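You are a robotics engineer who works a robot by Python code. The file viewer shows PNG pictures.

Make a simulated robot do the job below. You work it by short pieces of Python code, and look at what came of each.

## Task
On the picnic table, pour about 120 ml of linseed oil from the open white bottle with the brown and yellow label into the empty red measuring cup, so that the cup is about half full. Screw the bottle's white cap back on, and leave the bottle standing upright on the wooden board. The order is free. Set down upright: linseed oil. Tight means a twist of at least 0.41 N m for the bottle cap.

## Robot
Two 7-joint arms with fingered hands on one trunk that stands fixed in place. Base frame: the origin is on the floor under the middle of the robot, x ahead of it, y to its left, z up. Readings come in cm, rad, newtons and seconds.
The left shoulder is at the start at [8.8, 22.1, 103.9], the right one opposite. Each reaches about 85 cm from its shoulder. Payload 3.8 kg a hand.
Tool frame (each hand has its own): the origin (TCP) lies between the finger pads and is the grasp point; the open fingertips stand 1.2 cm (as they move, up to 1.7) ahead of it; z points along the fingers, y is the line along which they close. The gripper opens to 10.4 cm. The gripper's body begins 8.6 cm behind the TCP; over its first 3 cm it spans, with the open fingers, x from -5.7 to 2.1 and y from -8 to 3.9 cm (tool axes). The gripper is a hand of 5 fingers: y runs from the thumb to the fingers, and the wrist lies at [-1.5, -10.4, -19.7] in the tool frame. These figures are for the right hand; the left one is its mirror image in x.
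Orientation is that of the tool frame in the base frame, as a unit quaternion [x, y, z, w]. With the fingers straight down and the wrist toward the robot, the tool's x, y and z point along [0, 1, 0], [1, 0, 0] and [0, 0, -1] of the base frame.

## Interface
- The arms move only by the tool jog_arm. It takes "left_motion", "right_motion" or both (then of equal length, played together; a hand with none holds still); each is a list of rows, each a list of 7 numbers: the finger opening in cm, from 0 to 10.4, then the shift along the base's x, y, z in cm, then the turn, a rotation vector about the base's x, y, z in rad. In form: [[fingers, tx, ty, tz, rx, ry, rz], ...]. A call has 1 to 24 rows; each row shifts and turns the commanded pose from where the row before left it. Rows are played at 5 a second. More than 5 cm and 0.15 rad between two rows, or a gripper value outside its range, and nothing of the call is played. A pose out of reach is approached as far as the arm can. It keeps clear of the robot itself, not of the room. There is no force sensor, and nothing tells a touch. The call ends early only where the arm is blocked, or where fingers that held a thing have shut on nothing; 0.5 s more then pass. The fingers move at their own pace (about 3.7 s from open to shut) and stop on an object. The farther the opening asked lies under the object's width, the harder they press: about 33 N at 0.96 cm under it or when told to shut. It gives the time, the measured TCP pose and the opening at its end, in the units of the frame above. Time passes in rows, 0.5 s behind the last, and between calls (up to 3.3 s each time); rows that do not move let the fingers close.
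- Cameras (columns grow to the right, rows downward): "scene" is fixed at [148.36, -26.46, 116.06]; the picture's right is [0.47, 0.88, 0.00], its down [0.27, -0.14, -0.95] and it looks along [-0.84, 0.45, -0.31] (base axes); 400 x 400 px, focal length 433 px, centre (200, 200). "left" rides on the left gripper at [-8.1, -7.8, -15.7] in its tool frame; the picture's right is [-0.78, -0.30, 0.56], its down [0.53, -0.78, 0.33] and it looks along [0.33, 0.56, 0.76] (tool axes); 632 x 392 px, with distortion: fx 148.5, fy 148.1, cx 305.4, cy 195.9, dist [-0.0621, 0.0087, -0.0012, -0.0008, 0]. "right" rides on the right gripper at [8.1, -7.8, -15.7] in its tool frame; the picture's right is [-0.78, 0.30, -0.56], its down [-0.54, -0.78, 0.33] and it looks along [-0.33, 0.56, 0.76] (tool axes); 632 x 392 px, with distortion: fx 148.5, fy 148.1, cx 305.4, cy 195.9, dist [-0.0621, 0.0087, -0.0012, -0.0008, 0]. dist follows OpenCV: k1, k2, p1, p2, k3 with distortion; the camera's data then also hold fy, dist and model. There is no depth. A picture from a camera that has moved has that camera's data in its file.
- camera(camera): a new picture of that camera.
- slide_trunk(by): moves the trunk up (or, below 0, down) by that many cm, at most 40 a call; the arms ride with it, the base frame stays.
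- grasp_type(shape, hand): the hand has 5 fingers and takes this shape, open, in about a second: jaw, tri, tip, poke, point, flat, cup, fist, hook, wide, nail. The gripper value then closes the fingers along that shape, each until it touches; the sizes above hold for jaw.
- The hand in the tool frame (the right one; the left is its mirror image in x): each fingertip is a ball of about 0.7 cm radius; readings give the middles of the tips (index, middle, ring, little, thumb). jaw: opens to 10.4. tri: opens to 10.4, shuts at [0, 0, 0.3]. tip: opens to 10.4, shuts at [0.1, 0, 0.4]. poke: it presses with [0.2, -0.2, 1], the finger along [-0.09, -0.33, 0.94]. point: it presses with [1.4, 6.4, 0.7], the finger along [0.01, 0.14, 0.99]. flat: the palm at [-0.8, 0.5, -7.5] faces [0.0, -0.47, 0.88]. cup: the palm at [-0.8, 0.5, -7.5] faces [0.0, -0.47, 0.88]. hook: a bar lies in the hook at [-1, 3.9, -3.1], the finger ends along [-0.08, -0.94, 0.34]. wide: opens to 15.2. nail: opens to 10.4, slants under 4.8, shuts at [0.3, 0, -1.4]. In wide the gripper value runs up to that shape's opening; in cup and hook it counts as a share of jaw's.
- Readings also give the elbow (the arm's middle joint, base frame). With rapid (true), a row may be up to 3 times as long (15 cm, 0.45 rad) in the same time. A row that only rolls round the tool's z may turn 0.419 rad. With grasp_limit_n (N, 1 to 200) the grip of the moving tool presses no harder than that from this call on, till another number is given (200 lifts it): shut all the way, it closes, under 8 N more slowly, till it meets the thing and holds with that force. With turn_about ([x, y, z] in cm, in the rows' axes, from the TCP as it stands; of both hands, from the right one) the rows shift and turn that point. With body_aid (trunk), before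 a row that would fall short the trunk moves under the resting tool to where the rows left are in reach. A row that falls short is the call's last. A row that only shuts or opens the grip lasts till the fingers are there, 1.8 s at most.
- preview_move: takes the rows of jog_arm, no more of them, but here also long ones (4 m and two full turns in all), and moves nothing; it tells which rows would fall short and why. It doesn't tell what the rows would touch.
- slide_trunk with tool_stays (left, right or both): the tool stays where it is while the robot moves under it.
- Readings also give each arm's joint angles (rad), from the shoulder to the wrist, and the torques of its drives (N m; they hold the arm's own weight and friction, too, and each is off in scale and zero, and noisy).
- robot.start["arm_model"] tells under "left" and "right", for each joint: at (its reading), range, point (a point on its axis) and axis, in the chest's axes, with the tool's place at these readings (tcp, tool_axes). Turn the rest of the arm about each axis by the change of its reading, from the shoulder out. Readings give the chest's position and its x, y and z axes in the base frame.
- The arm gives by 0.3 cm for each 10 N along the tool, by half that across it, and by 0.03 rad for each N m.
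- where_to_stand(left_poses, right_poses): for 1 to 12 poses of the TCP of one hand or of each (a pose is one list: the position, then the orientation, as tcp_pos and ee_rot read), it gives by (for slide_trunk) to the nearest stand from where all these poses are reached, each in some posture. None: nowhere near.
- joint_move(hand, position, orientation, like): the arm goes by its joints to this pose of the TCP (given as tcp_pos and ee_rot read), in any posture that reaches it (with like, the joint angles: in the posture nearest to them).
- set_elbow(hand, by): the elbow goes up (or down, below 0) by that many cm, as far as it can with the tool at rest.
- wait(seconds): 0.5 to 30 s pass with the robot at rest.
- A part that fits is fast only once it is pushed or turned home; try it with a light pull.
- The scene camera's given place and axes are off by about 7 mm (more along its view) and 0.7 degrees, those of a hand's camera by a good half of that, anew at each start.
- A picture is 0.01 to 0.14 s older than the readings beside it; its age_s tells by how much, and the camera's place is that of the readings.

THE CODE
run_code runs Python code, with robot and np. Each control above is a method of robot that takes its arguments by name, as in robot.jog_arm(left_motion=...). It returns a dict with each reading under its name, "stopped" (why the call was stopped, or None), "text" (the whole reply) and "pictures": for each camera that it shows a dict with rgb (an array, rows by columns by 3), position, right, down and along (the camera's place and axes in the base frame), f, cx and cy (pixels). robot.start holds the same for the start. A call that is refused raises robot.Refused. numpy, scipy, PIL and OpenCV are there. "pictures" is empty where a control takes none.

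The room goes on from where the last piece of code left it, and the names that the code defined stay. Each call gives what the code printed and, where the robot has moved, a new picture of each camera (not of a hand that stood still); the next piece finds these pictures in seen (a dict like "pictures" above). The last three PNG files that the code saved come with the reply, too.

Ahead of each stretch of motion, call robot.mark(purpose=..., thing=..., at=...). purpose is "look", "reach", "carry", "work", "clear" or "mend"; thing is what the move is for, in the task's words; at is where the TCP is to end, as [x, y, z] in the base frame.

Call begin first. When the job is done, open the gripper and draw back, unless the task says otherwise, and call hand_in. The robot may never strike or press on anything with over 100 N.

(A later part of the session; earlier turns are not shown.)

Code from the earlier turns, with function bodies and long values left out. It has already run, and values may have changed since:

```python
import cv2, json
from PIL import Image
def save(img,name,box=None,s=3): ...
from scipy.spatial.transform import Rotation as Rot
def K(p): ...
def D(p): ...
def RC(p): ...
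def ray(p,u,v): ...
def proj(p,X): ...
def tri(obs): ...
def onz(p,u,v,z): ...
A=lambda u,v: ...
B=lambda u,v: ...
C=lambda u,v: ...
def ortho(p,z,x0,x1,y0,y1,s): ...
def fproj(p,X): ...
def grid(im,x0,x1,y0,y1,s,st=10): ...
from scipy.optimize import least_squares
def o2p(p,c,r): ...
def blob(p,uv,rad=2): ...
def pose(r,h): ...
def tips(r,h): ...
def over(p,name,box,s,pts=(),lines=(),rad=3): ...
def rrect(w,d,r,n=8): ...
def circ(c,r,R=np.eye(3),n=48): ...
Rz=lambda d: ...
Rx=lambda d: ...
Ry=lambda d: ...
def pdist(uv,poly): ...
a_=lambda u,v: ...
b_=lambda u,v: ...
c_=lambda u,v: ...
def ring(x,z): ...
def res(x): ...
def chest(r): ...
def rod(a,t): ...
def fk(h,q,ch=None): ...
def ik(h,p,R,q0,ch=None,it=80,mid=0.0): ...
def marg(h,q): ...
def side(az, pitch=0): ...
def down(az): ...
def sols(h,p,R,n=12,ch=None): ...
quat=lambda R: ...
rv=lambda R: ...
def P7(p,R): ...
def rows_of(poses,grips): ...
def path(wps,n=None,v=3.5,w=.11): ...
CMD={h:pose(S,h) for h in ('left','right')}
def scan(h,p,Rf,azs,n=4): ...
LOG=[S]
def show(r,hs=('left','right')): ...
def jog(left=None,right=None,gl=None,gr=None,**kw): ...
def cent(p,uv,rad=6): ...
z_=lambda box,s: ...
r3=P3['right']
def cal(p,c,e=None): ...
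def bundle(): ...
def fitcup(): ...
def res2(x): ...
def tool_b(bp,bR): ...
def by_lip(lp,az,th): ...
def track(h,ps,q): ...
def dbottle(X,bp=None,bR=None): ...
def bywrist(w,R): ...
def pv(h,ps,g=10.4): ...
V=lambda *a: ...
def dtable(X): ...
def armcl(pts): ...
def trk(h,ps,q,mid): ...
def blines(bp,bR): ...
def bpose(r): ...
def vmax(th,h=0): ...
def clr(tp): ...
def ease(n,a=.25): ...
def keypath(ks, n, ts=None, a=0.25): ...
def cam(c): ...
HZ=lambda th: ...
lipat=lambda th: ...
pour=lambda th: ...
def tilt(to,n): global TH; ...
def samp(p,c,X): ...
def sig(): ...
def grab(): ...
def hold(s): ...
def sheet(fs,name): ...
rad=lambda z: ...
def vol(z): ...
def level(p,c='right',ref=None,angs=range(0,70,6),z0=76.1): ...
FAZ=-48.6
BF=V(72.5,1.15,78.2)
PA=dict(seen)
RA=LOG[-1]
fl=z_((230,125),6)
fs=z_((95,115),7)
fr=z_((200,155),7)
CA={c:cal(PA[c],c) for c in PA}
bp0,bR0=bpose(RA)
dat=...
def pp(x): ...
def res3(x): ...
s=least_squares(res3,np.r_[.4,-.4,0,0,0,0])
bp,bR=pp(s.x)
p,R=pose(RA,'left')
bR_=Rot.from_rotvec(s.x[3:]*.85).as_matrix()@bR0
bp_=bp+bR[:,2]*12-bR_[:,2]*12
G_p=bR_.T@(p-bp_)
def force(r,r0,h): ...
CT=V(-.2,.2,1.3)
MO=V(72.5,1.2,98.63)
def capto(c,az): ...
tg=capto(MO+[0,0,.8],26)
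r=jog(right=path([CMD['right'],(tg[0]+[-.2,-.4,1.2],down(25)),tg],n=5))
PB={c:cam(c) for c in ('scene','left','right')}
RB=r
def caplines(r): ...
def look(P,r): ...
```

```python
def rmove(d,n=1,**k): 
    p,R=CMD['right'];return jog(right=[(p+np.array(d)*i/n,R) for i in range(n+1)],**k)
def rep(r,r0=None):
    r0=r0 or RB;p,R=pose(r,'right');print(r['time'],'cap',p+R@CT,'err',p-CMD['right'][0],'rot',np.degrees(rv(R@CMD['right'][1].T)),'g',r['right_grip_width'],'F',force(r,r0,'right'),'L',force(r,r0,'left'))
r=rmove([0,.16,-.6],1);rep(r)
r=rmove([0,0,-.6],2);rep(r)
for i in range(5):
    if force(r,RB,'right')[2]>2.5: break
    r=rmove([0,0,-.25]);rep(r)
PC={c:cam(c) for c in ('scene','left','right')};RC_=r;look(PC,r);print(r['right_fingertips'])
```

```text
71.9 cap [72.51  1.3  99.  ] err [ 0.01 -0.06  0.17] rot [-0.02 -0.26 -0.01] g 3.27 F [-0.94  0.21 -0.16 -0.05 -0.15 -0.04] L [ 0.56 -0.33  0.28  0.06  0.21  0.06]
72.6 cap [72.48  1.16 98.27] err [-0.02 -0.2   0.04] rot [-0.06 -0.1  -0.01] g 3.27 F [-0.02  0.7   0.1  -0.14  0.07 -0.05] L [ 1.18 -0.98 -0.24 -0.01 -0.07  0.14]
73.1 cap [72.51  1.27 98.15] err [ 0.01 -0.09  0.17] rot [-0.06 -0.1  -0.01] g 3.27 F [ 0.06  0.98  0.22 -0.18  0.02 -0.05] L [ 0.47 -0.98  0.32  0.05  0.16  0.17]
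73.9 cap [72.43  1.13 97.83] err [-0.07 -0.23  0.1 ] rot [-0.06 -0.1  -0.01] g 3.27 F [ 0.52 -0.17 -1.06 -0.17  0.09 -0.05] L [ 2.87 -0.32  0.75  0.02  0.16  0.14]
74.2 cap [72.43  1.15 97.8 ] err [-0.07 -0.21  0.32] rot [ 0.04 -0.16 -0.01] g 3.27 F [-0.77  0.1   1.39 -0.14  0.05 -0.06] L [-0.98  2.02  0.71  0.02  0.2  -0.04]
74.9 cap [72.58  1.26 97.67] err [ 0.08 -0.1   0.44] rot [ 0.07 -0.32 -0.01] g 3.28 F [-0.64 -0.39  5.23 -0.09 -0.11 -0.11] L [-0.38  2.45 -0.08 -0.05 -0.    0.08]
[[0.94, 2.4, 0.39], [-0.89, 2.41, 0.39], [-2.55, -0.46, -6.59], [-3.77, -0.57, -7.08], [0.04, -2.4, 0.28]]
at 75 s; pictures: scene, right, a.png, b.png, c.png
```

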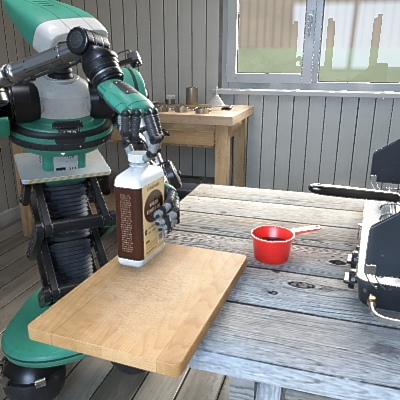

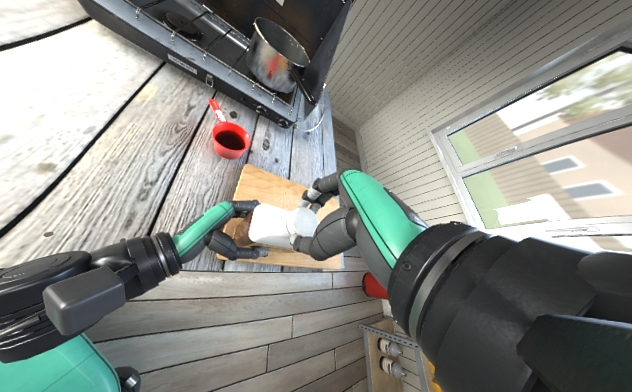

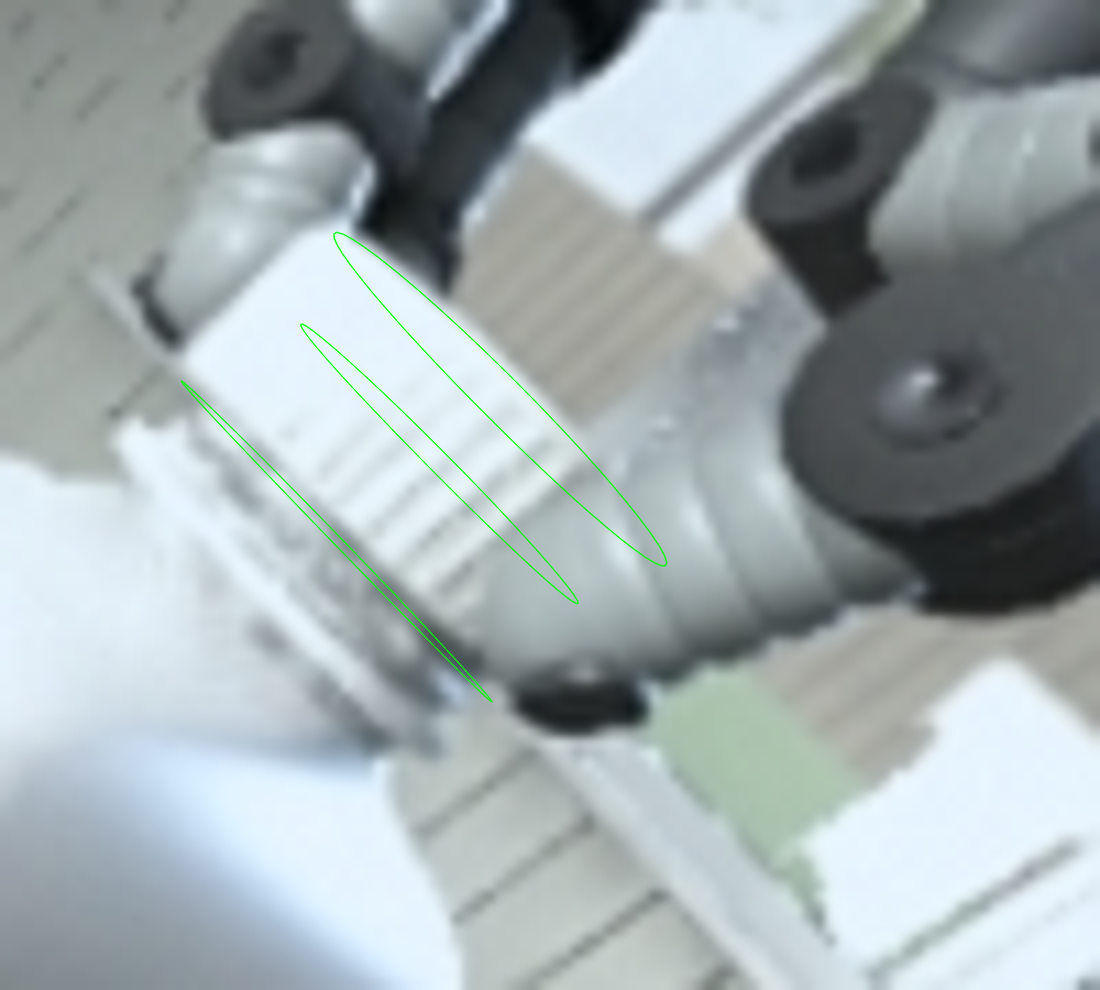

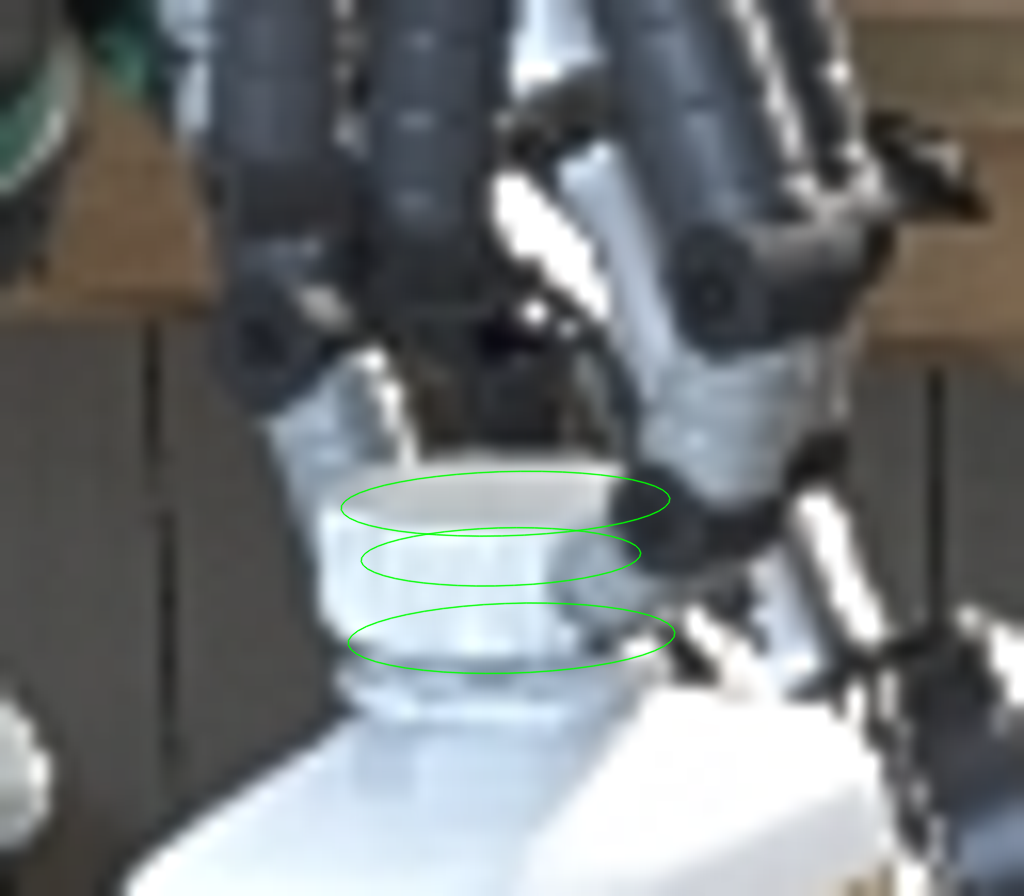

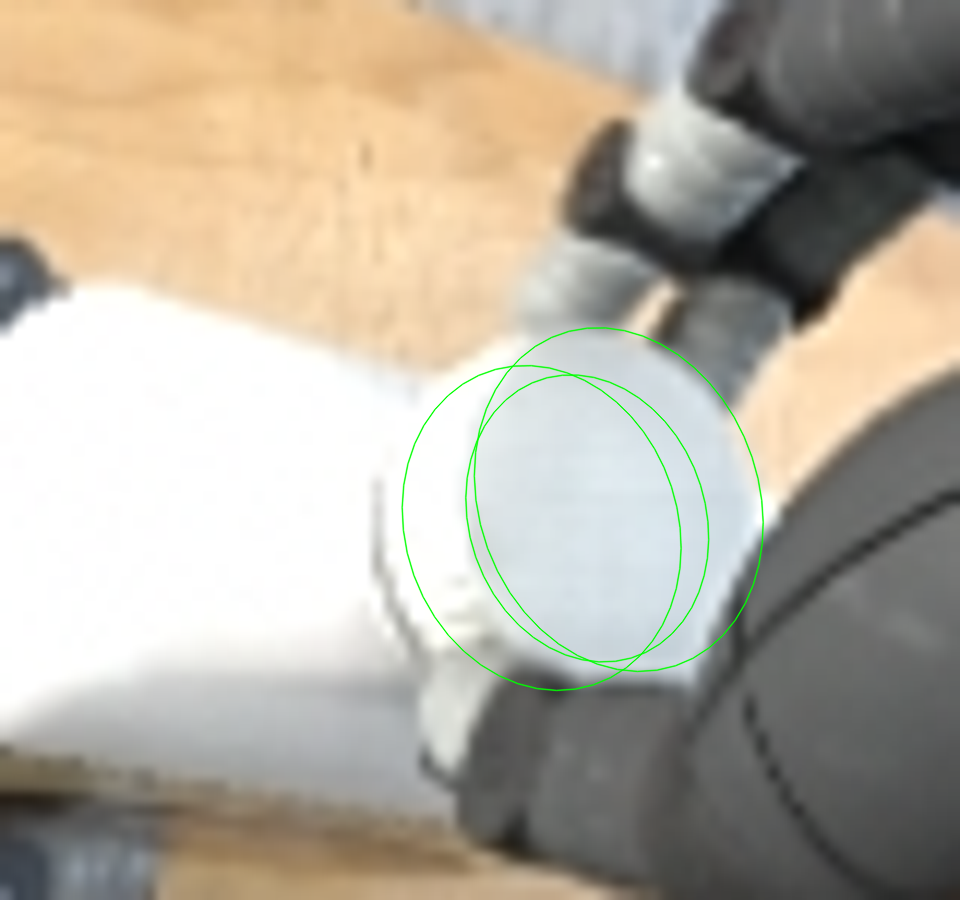

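```python
CC=CMD['right'][0]+CMD['right'][1]@CT;print(CC)
robot.mark(purpose='work',thing='screw the white cap on',at=list(map(float,capto(CC,-26)[0])))
r=jog(right=[capto(CC,a) for a in np.linspace(26,-25,8)]);rep(r);show(r,['right'])
PD={c:cam(c) for c in ('scene','left','right')};print(r['right_fingertips'])
def rect(p,s=120):
    q=cal(PB['left'],'left');d=MO-q['position'];d[2]=0;d/=np.linalg.norm(d);e=V(d[1],-d[0],0)
    A_,Z_=np.meshgrid(np.arange(-3,3,1/s),np.arange(100,96,-1/s));X=V(*MO[:2],0)+A_.ravel()[:,None]*e+Z_.ravel()[:,None]*V(0,0,1)
    uv=fproj(q,X).reshape(A_.shape+(2,)).astype(np.float32);im=cv2.remap(np.ascontiguousarray(p['rgb']).astype(np.uint8),uv[...,0],uv[...,1],cv2.INTER_CUBIC)
    for z in np.arange(96.5,100,.5):
        y=int((100-z)*s);cv2.line(im,(0,y),(int(s*.8),y),(255,0,0),1);cv2.line(im,(int(s*2.9),y),(int(s*3.1),y),(255,0,0),1);cv2.putText(im,'%.1f'%z,(2,y-2),0,.4,(255,0,0),1)
    return im
Image.fromarray(np.hstack([rect(PC['left']),rect(PD['left'])])).save('a.png')
```

```text
[72.5   1.36 97.23]
76.6 cap [72.47  1.31 97.68] err [-0.03 -0.06  0.45] rot [ 0.16 -0.04  0.09] g 3.28 F [-1.23  1.19  7.88  0.21  0.06  0.21] L [ 3.13  0.1  -0.79 -0.03  0.02  0.26]
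t 76.6 stopped None chest [4.85, 0.07, 104.92]
right [72.37  1.57 98.98] err [-0.03 -0.06  0.45] [ 0.16 -0.04  0.09] grip 3.28 
  q [2.115, -0.18, -1.567, 0.506, -1.981, 1.485, -2.042] 
  tq [14.44, 1.03, 2.4, -0.23, 0.09, -0.15, 0.0] elbow [36.09, -14.01, 111.6]
[[0.93, 2.33, 0.41], [-0.89, 2.41, 0.39], [-2.55, -0.46, -6.59], [-3.77, -0.57, -7.08], [-0.04, -2.34, 0.31]]
at 77 s; pictures: scene, right, a.png
```

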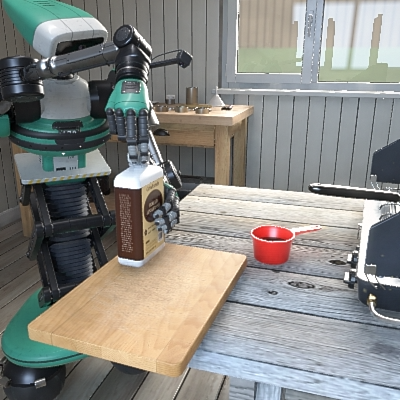

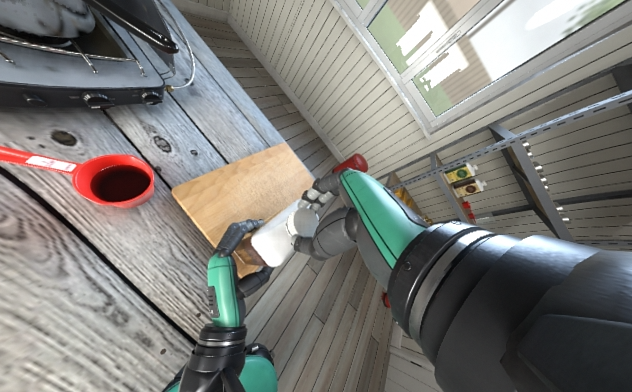

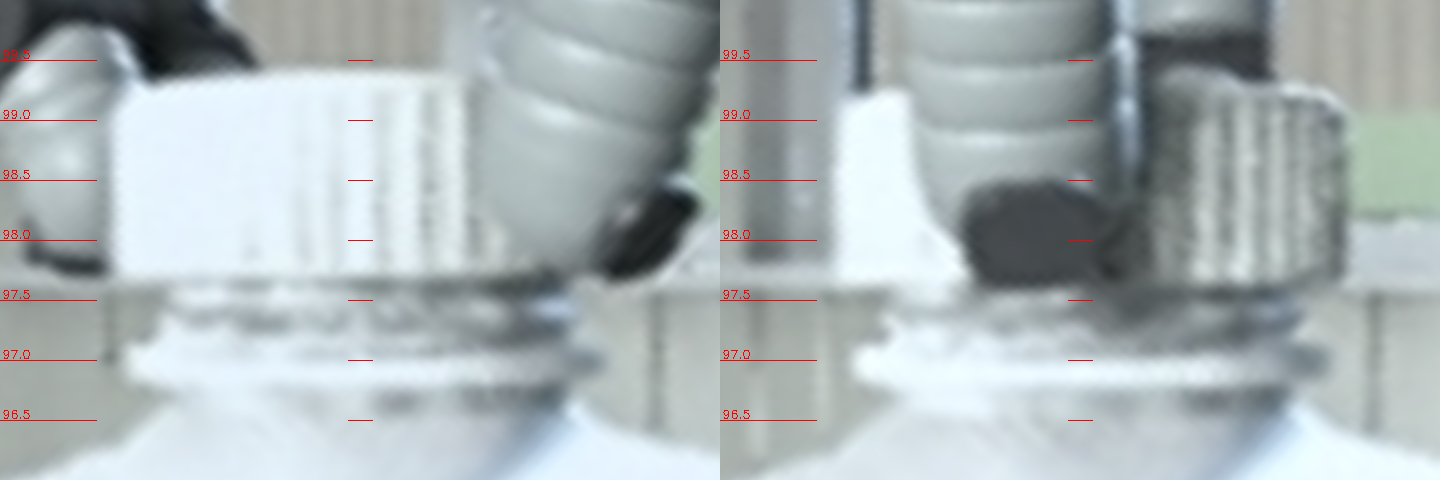

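```python
AZR=-25;TURN=51;IM=[PD['left']]
def back(a1=31,dz=0,**k):
    global CC,AZR
    c0=CC.copy();CC=CC+[0,0,dz]
    ps=[CMD['right'],CMD['right']]+[capto(c0+(CC-c0)*min(1,i/2),a) for i,a in list(enumerate(np.linspace(AZR,a1,8)))[1:]];ps+=[ps[-1]];AZR=a1
    return jog(right=ps,gr=[5.2]*8+[2.4],**k)
def turn(a1,n=7,dz=-.08,**k):
    global CC,AZR,TURN
    c0=CC.copy();CC=CC+[0,0,dz]
    ps=[capto(c0+(CC-c0)*i/n,a) for i,a in enumerate(np.linspace(AZR,a1,n+1))];TURN+=AZR-a1;AZR=a1
    return jog(right=ps,**k)
r0_=back(31,.3);rep(r0_);print(r0_['right_fingertips'],r0_['right_joint angles'],r0_['right_joint torques'])
IM.append(cam('left'))
if not r0_['stopped'] and 3<r0_['right_grip_width']<3.8:
    r=turn(-25);rep(r);print(r['right_joint torques'],r['left_joint torques']);IM.append(cam('left'))
Image.fromarray(np.hstack([rect(p,90) for p in IM[-3:]])).save('a.png')
```

```text
80.7 cap [72.59  1.2  97.51] err [ 0.08 -0.16 -0.02] rot [-0.01 -0.26  0.08] g 3.38 F [ 0.29  0.04 -2.16  0.08 -0.11 -0.01] L [ 1.49 -0.8   0.58  0.05  0.25  0.03]
[[0.93, 2.33, 0.41], [-0.76, 2.35, 0.33], [-2.46, -0.66, -6.18], [-3.6, -0.72, -6.78], [0.1, -2.44, 0.29]] [2.019, 0.124, -1.361, 0.789, -1.7, 1.213, -3.004] [20.06, 0.81, 5.36, 0.31, -0.01, -0.79, 0.0]
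82.6 cap [72.47  1.23 97.5 ] err [-0.03 -0.14  0.05] rot [ 0.06 -0.1  -0.  ] g 3.13 F [-0.87  0.72  1.52  0.13 -0.09  0.17] L [-0.12  1.17  1.04 -0.02  0.04  0.08]
[18.27, 0.61, 3.42, -0.56, -0.17, -0.48, 0.03] [12.95, -1.02, 2.24, 5.48, -0.18, 0.5, -0.09]
at 83 s; pictures: scene, a.png
```

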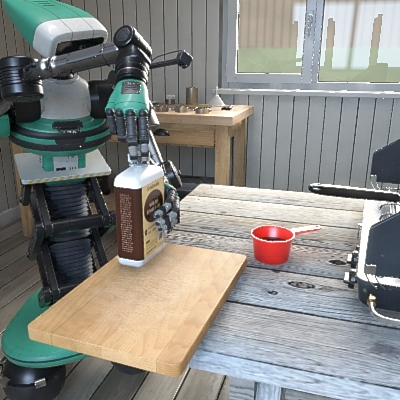

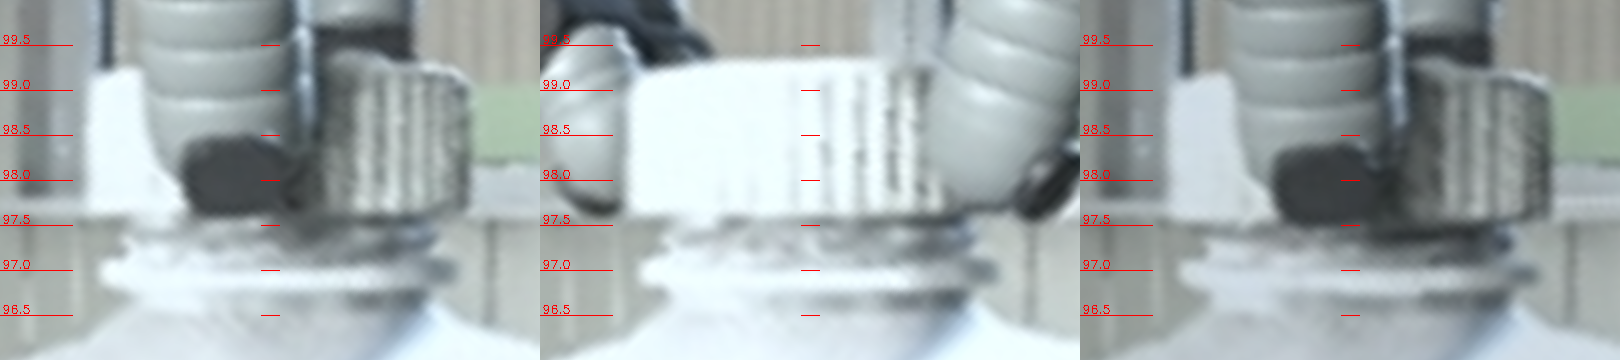

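```python
RF=r
for k in range(5):
    r0_=back(30,.08 if k==0 else .02)
    if r0_['stopped'] or not 2.9<r0_['right_grip_width']<3.8: rep(r0_);break
    r=turn(-25);rep(r,RF);print('   ',TURN,r['right_joint torques'],r['left_joint torques']);IM.append(cam('left'))
    if r['stopped'] or abs(force(r,RF,'right')[5])>.2: break
Image.fromarray(np.hstack([rect(p,90) for p in IM[-3:]])).save('a.png');print(r['right_fingertips'])
```

```text
88.6 cap [72.58  1.3  97.54] err [ 0.08 -0.07  0.09] rot [ 0.06 -0.1  -0.  ] g 3.26 F [ 1.09  2.39 -1.3  -0.12  0.04 -0.06] L [ 2.62 -2.22  0.01  0.02 -0.01  0.22]
    162 [19.33, 2.46, 3.0, -0.88, -0.46, -0.16, -0.02] [12.48, -0.26, 2.6, 5.61, -0.16, 0.41, -0.12]
94.7 cap [72.55  1.29 97.44] err [ 0.04 -0.08  0.05] rot [ 0.09 -0.35  0.19] g 3.17 F [ 0.61  0.62 -1.64 -0.06  0.16 -0.03] L [ 3.72 -2.23  0.6   0.04  0.17  0.01]
    217 [19.5, 1.82, 3.48, -0.2, -0.39, -0.55, 0.07] [12.04, -0.15, 2.37, 5.56, -0.27, 0.36, -0.11]
101.3 cap [72.55  1.34 97.44] err [ 0.05 -0.02  0.11] rot [0.   0.   0.25] g 3.16 F [ 0.09  2.12 -0.9  -0.06 -0.09 -0.07] L [ 1.37 -1.68 -0.12  0.02  0.07  0.05]
    272 [18.81, 1.74, 3.11, -1.34, -0.47, -0.21, -0.07] [12.82, -0.38, 2.74, 5.56, -0.3, 0.44, -0.09]
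108.1 cap [72.49  1.28 97.5 ] err [-0.01 -0.08  0.23] rot [ 0.03 -0.25 -0.22] g 3.19 F [ 0.57  4.18  1.25 -0.12 -0.06 -0.04] L [ 2.09 -3.56 -0.02  0.09  0.02  0.28]
    327 [17.51, 3.03, 2.44, -1.7, -0.54, 0.25, -0.09] [12.64, 0.46, 3.31, 5.38, -0.26, 0.31, -0.05]
114.2 cap [72.52  1.4  97.35] err [0.01 0.03 0.14] rot [ 0.12 -0.19  1.08] g 3.1 F [ 0.39  4.99 -0.8  -0.15  0.15  0.3 ] L [ 3.29 -3.7  -0.25  0.04  0.03 -0.  ]
    382 [19.12, 4.37, 2.28, -2.15, -1.06, 0.24, 0.27] [12.78, 0.65, 3.21, 5.56, -0.4, 0.2, -0.04]
[[0.87, 2.01, 0.39], [-0.88, 2.51, 0.37], [-2.4, -0.5, -6.56], [-3.73, -0.43, -7.09], [-0.57, -2.47, 0.18]]
at 114 s; pictures: scene, a.png
```

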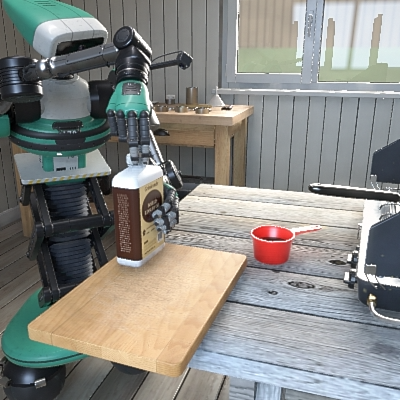

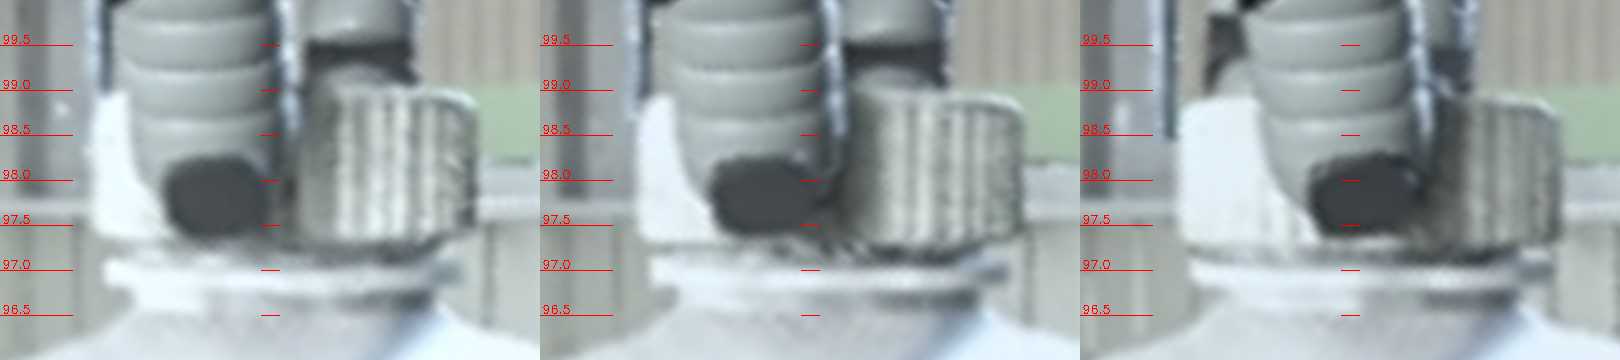

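```python
print(r['left_fingertips']);RT=r
CC=CC+[0,.08,0]
r0_=back(20,0,grasp_limit_n=200);rep(r0_,RB);print(r0_['right_fingertips'],r0_['right_joint torques'],r0_['left_joint torques']);IM.append(cam('left'))
def mz(r):
    J=fk('right',r['right_joint angles'],chest(r))[3];return r['right_joint torques'][6]/J[5,6]
print('j7',mz(r0_))
for a in (8,0,-7,-14):
    r=turn(a,2,0);rep(r,r0_);print('   ',a,'j7',round(mz(r),2),r['right_joint torques'],r['left_joint torques'],[r['right_fingertips'][i] for i in (0,1,4)]);IM.append(cam('left'))
    if r['stopped'] or force(r,r0_,'right')[5]>.62: break
Image.fromarray(np.hstack([rect(p,90) for p in IM[-3:]])).save('a.png')
```

```text
[[-0.58, 3.08, 0.51], [1.12, 2.99, 0.45], [2.83, 2.93, 0.01], [4.18, 3.57, -1.16], [-0.12, -3.43, 0.3]]
118.3 cap [72.48  1.47 97.34] err [-0.02  0.03  0.13] rot [-0.07 -0.09 -0.05] g 3.06 F [-1.09  1.21 -2.02  0.11 -0.13  0.07] L [ 3.55 -1.37  0.3   0.12  0.29 -0.02]
[[0.92, 2.13, 0.38], [-0.88, 2.51, 0.37], [-2.33, -0.66, -6.08], [-3.62, -0.83, -6.59], [0.09, -2.34, 0.35]] [19.26, 1.7, 5.56, -0.5, -0.5, -0.73, -0.01] [12.88, -0.34, 2.95, 6.2, -0.39, 0.58, 0.05]
j7 0.012548553097286419
119.2 cap [72.47  1.38 97.29] err [-0.03 -0.06  0.08] rot [-0.08 -0.09  0.51] g 3.05 F [-1.78  2.65  0.41  0.01 -0.05  0.18] L [ 0.28 -0.63  0.03 -0.14 -0.33  0.28]
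    8 j7 -0.05 [19.04, 3.64, 4.8, -1.96, -1.17, -0.4, 0.04] [12.95, 0.33, 2.8, 5.94, -0.23, 0.35, -0.09] [[0.9, 2.01, 0.25], [-0.88, 2.51, 0.37], [-0.49, -2.41, 0.31]]
120.1 cap [72.5   1.34 97.29] err [-0.01 -0.1   0.08] rot [ 0.   -0.32  0.81] g 2.87 F [-1.14  3.24  0.36  0.03  0.02  0.44] L [-1.67  0.17  0.53 -0.15 -0.21  0.15]
    0 j7 -0.29 [19.02, 4.01, 4.68, -2.21, -1.28, -0.13, 0.23] [13.14, 0.46, 2.74, 5.56, -0.35, 0.34, -0.09] [[0.83, 1.96, 0.39], [-0.87, 2.54, 0.44], [-0.6, -2.46, 0.35]]
121.0 cap [72.46  1.24 97.46] err [-0.06 -0.2   0.25] rot [ 0.12 -0.66  0.19] g 2.31 F [ 3.61  3.51  0.77  0.17 -0.04  0.19] L [-6.53 -3.65  2.98  0.08 -0.18 -0.1 ]
    -7 j7 0.19 [18.85, 2.56, 4.44, -1.17, -0.62, 0.58, -0.15] [11.82, 1.97, 5.57, 2.98, -0.8, -0.75, 0.15] [[0.71, 1.06, 0.07], [-0.94, 1.59, 0.17], [1.15, -0.34, -0.32]]
121.9 cap [72.43  1.51 97.68] err [-0.08  0.07  0.47] rot [ 0.08 -0.66 -0.06] g 1.64 F [ 3.74  5.85  5.85  0.12 -0.09  0.17] L [-6.63 -4.82  3.86  0.25 -0.3  -0.05]
    -14 j7 0.34 [16.25, 3.5, 2.49, -1.75, -0.47, 1.3, -0.27] [11.13, 2.41, 6.03, 2.34, -0.64, -1.1, 0.3] [[0.79, 1.4, 0.27], [-0.89, 1.53, 0.39], [0.63, -0.83, 0.1]]
at 122 s; pictures: scene, right, left, a.png
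```

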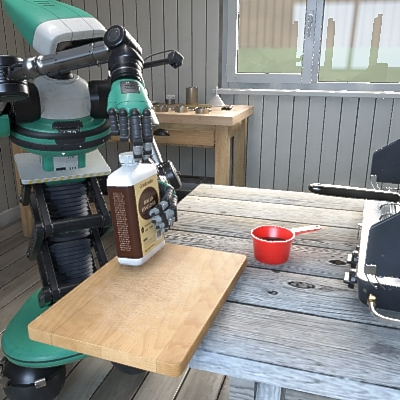

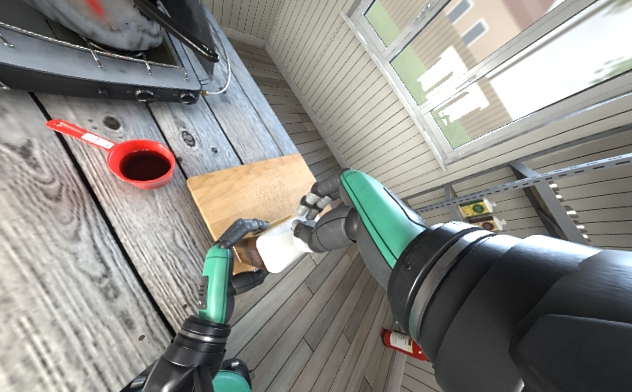

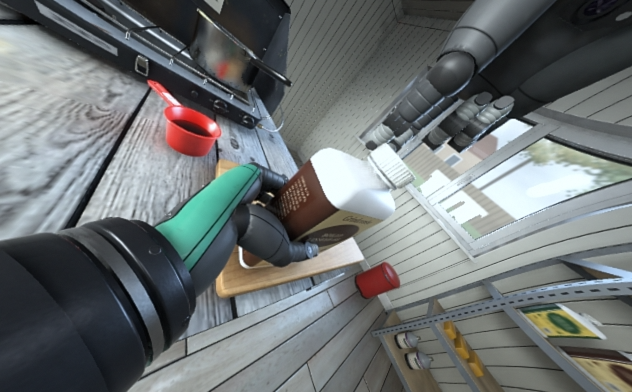

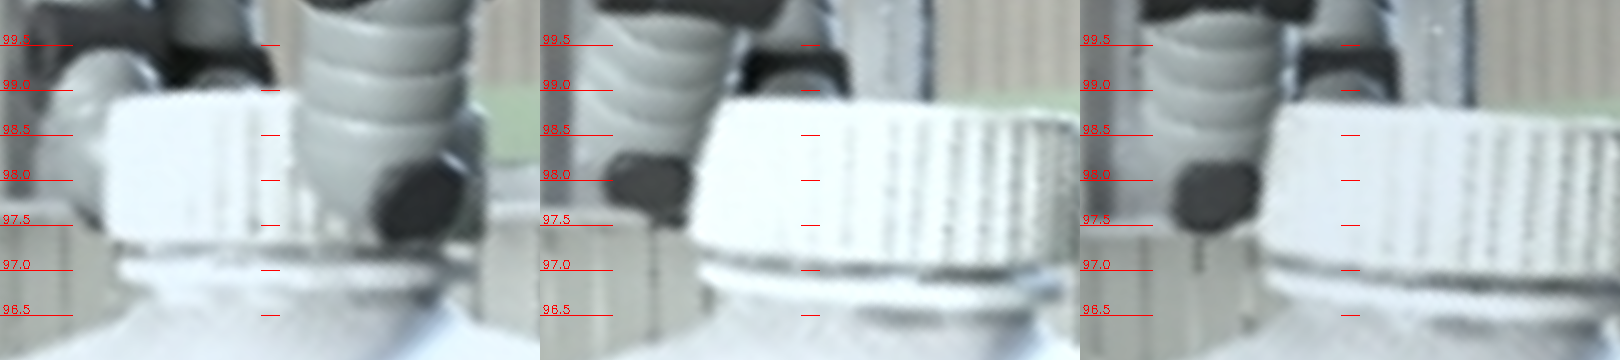

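```python
PE=dict(seen);RE=LOG[-1];show(RE);print(RE['left_fingertips'],tips(RE,'right'))
L=blines(BF,Rz(FAZ))
_=over(cal(PE['left'],'left'),'a.png',(230,95,450,285),5,tips(RE,'right'),L)
_=over(cal(PE['scene'],'scene'),'b.png',(95,115,190,270),7,tips(RE,'right'),L)
_=over(cal(PE['right'],'right'),'c.png',(210,165,360,300),7,tips(RE,'right'),L)
```

```text
t 121.9 stopped None chest [4.79, 0.06, 105.09]
left [71.51  1.54 86.96] err [-0.34 -0.49  0.49] [ 0.34 -1.07 -0.61] grip 3.66 
  q [0.759, 0.201, -0.545, 1.665, -0.223, -0.682, 2.009] 
  tq [11.13, 2.41, 6.03, 2.34, -0.64, -1.1, 0.3] elbow [24.37, 26.46, 79.44]
right [72.27  1.75 98.98] err [-0.08  0.07  0.47] [ 0.08 -0.66 -0.06] grip 1.64 
  q [2.117, -0.052, -1.569, 0.703, -1.937, 1.41, -2.131] 
  tq [16.25, 3.5, 2.49, -1.75, -0.47, 1.3, -0.27] elbow [36.72, -17.52, 111.56]
[[-0.54, 2.73, 0.37], [0.98, 2.75, 0.45], [2.67, 3.02, -0.08], [4.18, 3.57, -1.16], [0.07, -3.6, 0.28]] [[ 73.82   2.18  98.73]
 [ 73.54   0.52  98.6 ]
 [ 71.09  -0.52 105.01]
 [ 70.6   -1.62 105.71]
 [ 71.62   2.56  98.87]]
at 122 s; pictures: a.png, b.png, c.png
```

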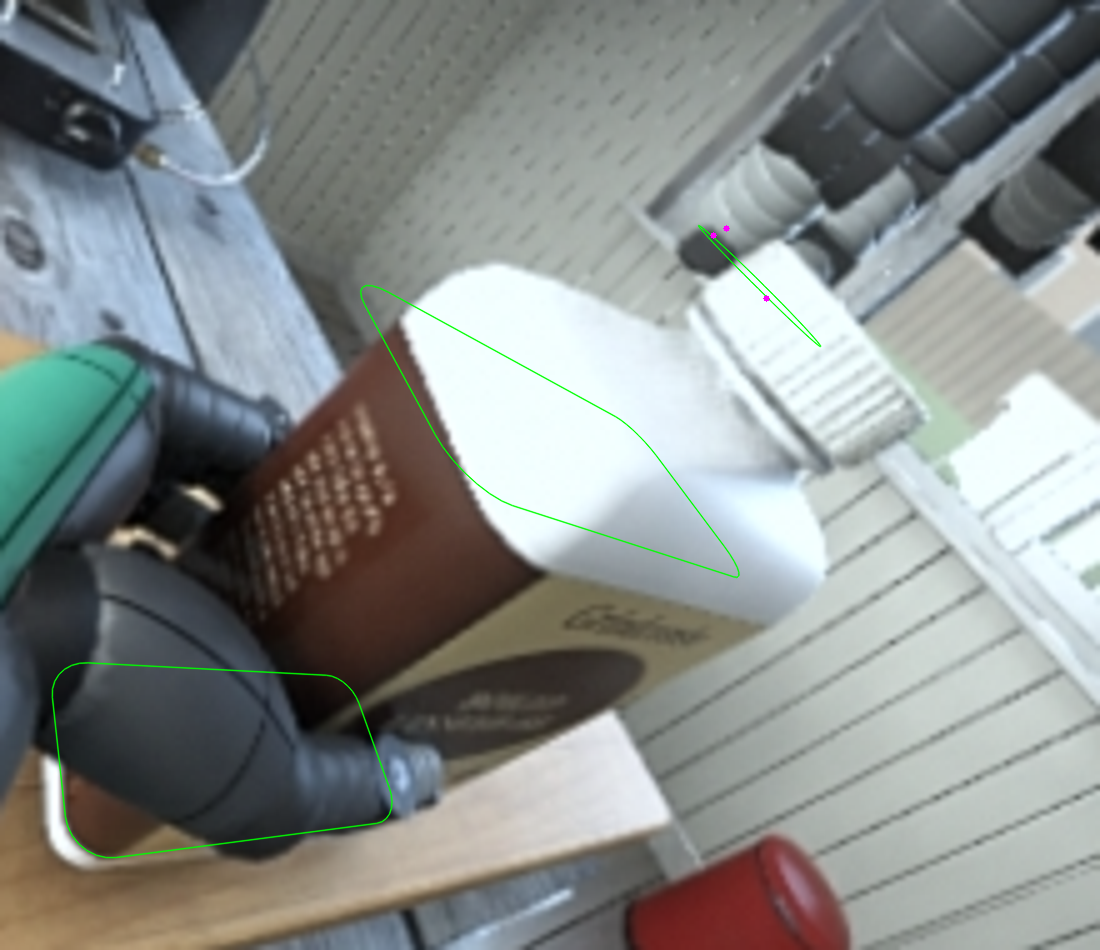

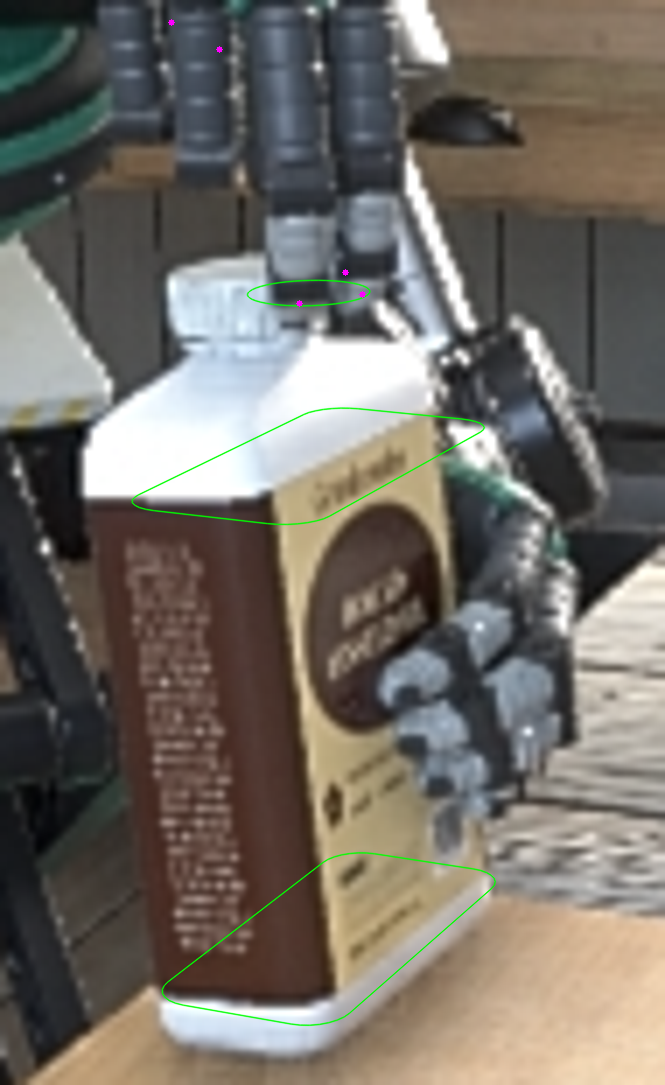

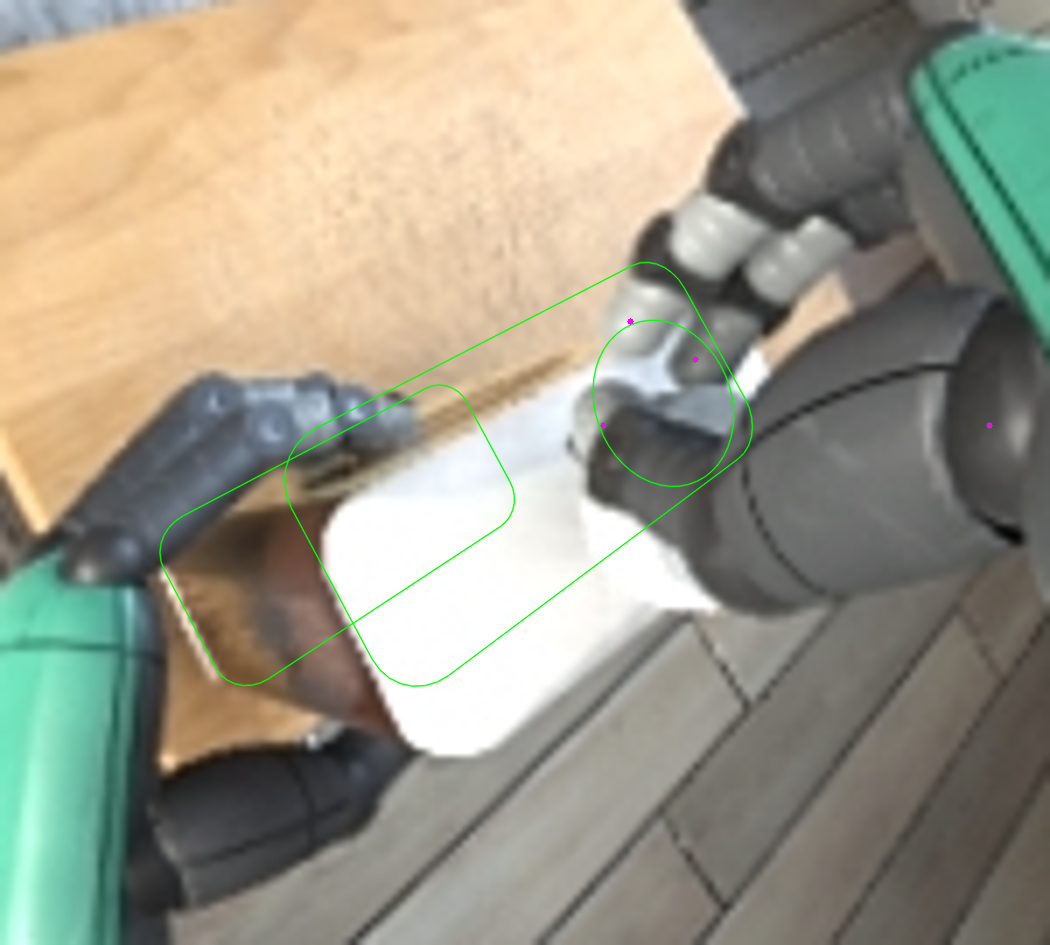

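```python
p0=CMD['right'][0]
tg=(p0+[.5,.9,.7],down(4))
ps=[(p0+(tg[0]-p0)*t,down(-14+18*t)) for t in (0,.3,.55,.75,.9,1)]
print(pv('right',ps,3))
robot.mark(purpose='mend',thing='white cap',at=list(map(float,tg[0])))
r=jog(right=ps,gr=[3,3.8,4.6,5.4,6.4]);show(r);AZR=4;print(r['right_fingertips'],r['left_fingertips'],force(r,RB,'left'))
PF={c:cam(c) for c in ('scene','left','right')};RF2=r
_=over(cal(PF['left'],'left'),'a.png',(230,95,450,285),5,tips(r,'right'),L)
_=over(cal(PF['scene'],'scene'),'b.png',(95,115,190,270),7,tips(r,'right'),L)
_=over(cal(PF['right'],'right'),'c.png',(210,165,360,300),7,tips(r,'right'),L)
```

```text
every row is in reach
t 124.1 stopped None chest [4.98, -0.06, 104.88]
left [71.81  1.95 86.7 ] err [-0.04 -0.08  0.23] [ 0.39 -0.33  0.01] grip 3.72 
  q [0.759, 0.201, -0.541, 1.658, -0.22, -0.689, 2.011] 
  tq [13.7, -1.8, 2.71, 6.44, -0.07, 0.74, 0.15] elbow [24.27, 26.41, 79.35]
right [72.8   2.55 99.43] err [-0.05 -0.03  0.22] [ 0.25 -0.07  0.05] grip 6.46 
  q [2.096, 0.003, -1.501, 0.728, -1.857, 1.292, -2.452] 
  tq [17.55, 1.5, 4.66, -0.99, -0.33, -0.65, -0.1] elbow [37.28, -19.25, 111.26]
[[0.86, 3.96, 0.34], [-0.85, 4.0, 0.45], [-2.55, -0.67, -5.39], [-3.73, -0.78, -6.18], [0.02, -4.01, 0.29]] [[-0.45, 2.88, 0.39], [0.98, 2.75, 0.45], [2.71, 2.75, 0.04], [4.18, 3.57, -1.16], [-0.3, -3.54, 0.28]] [ 0.8   1.01 -0.82  0.13 -0.09  0.03]
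at 124 s; pictures: scene, right, left, a.png, b.png, c.png
```

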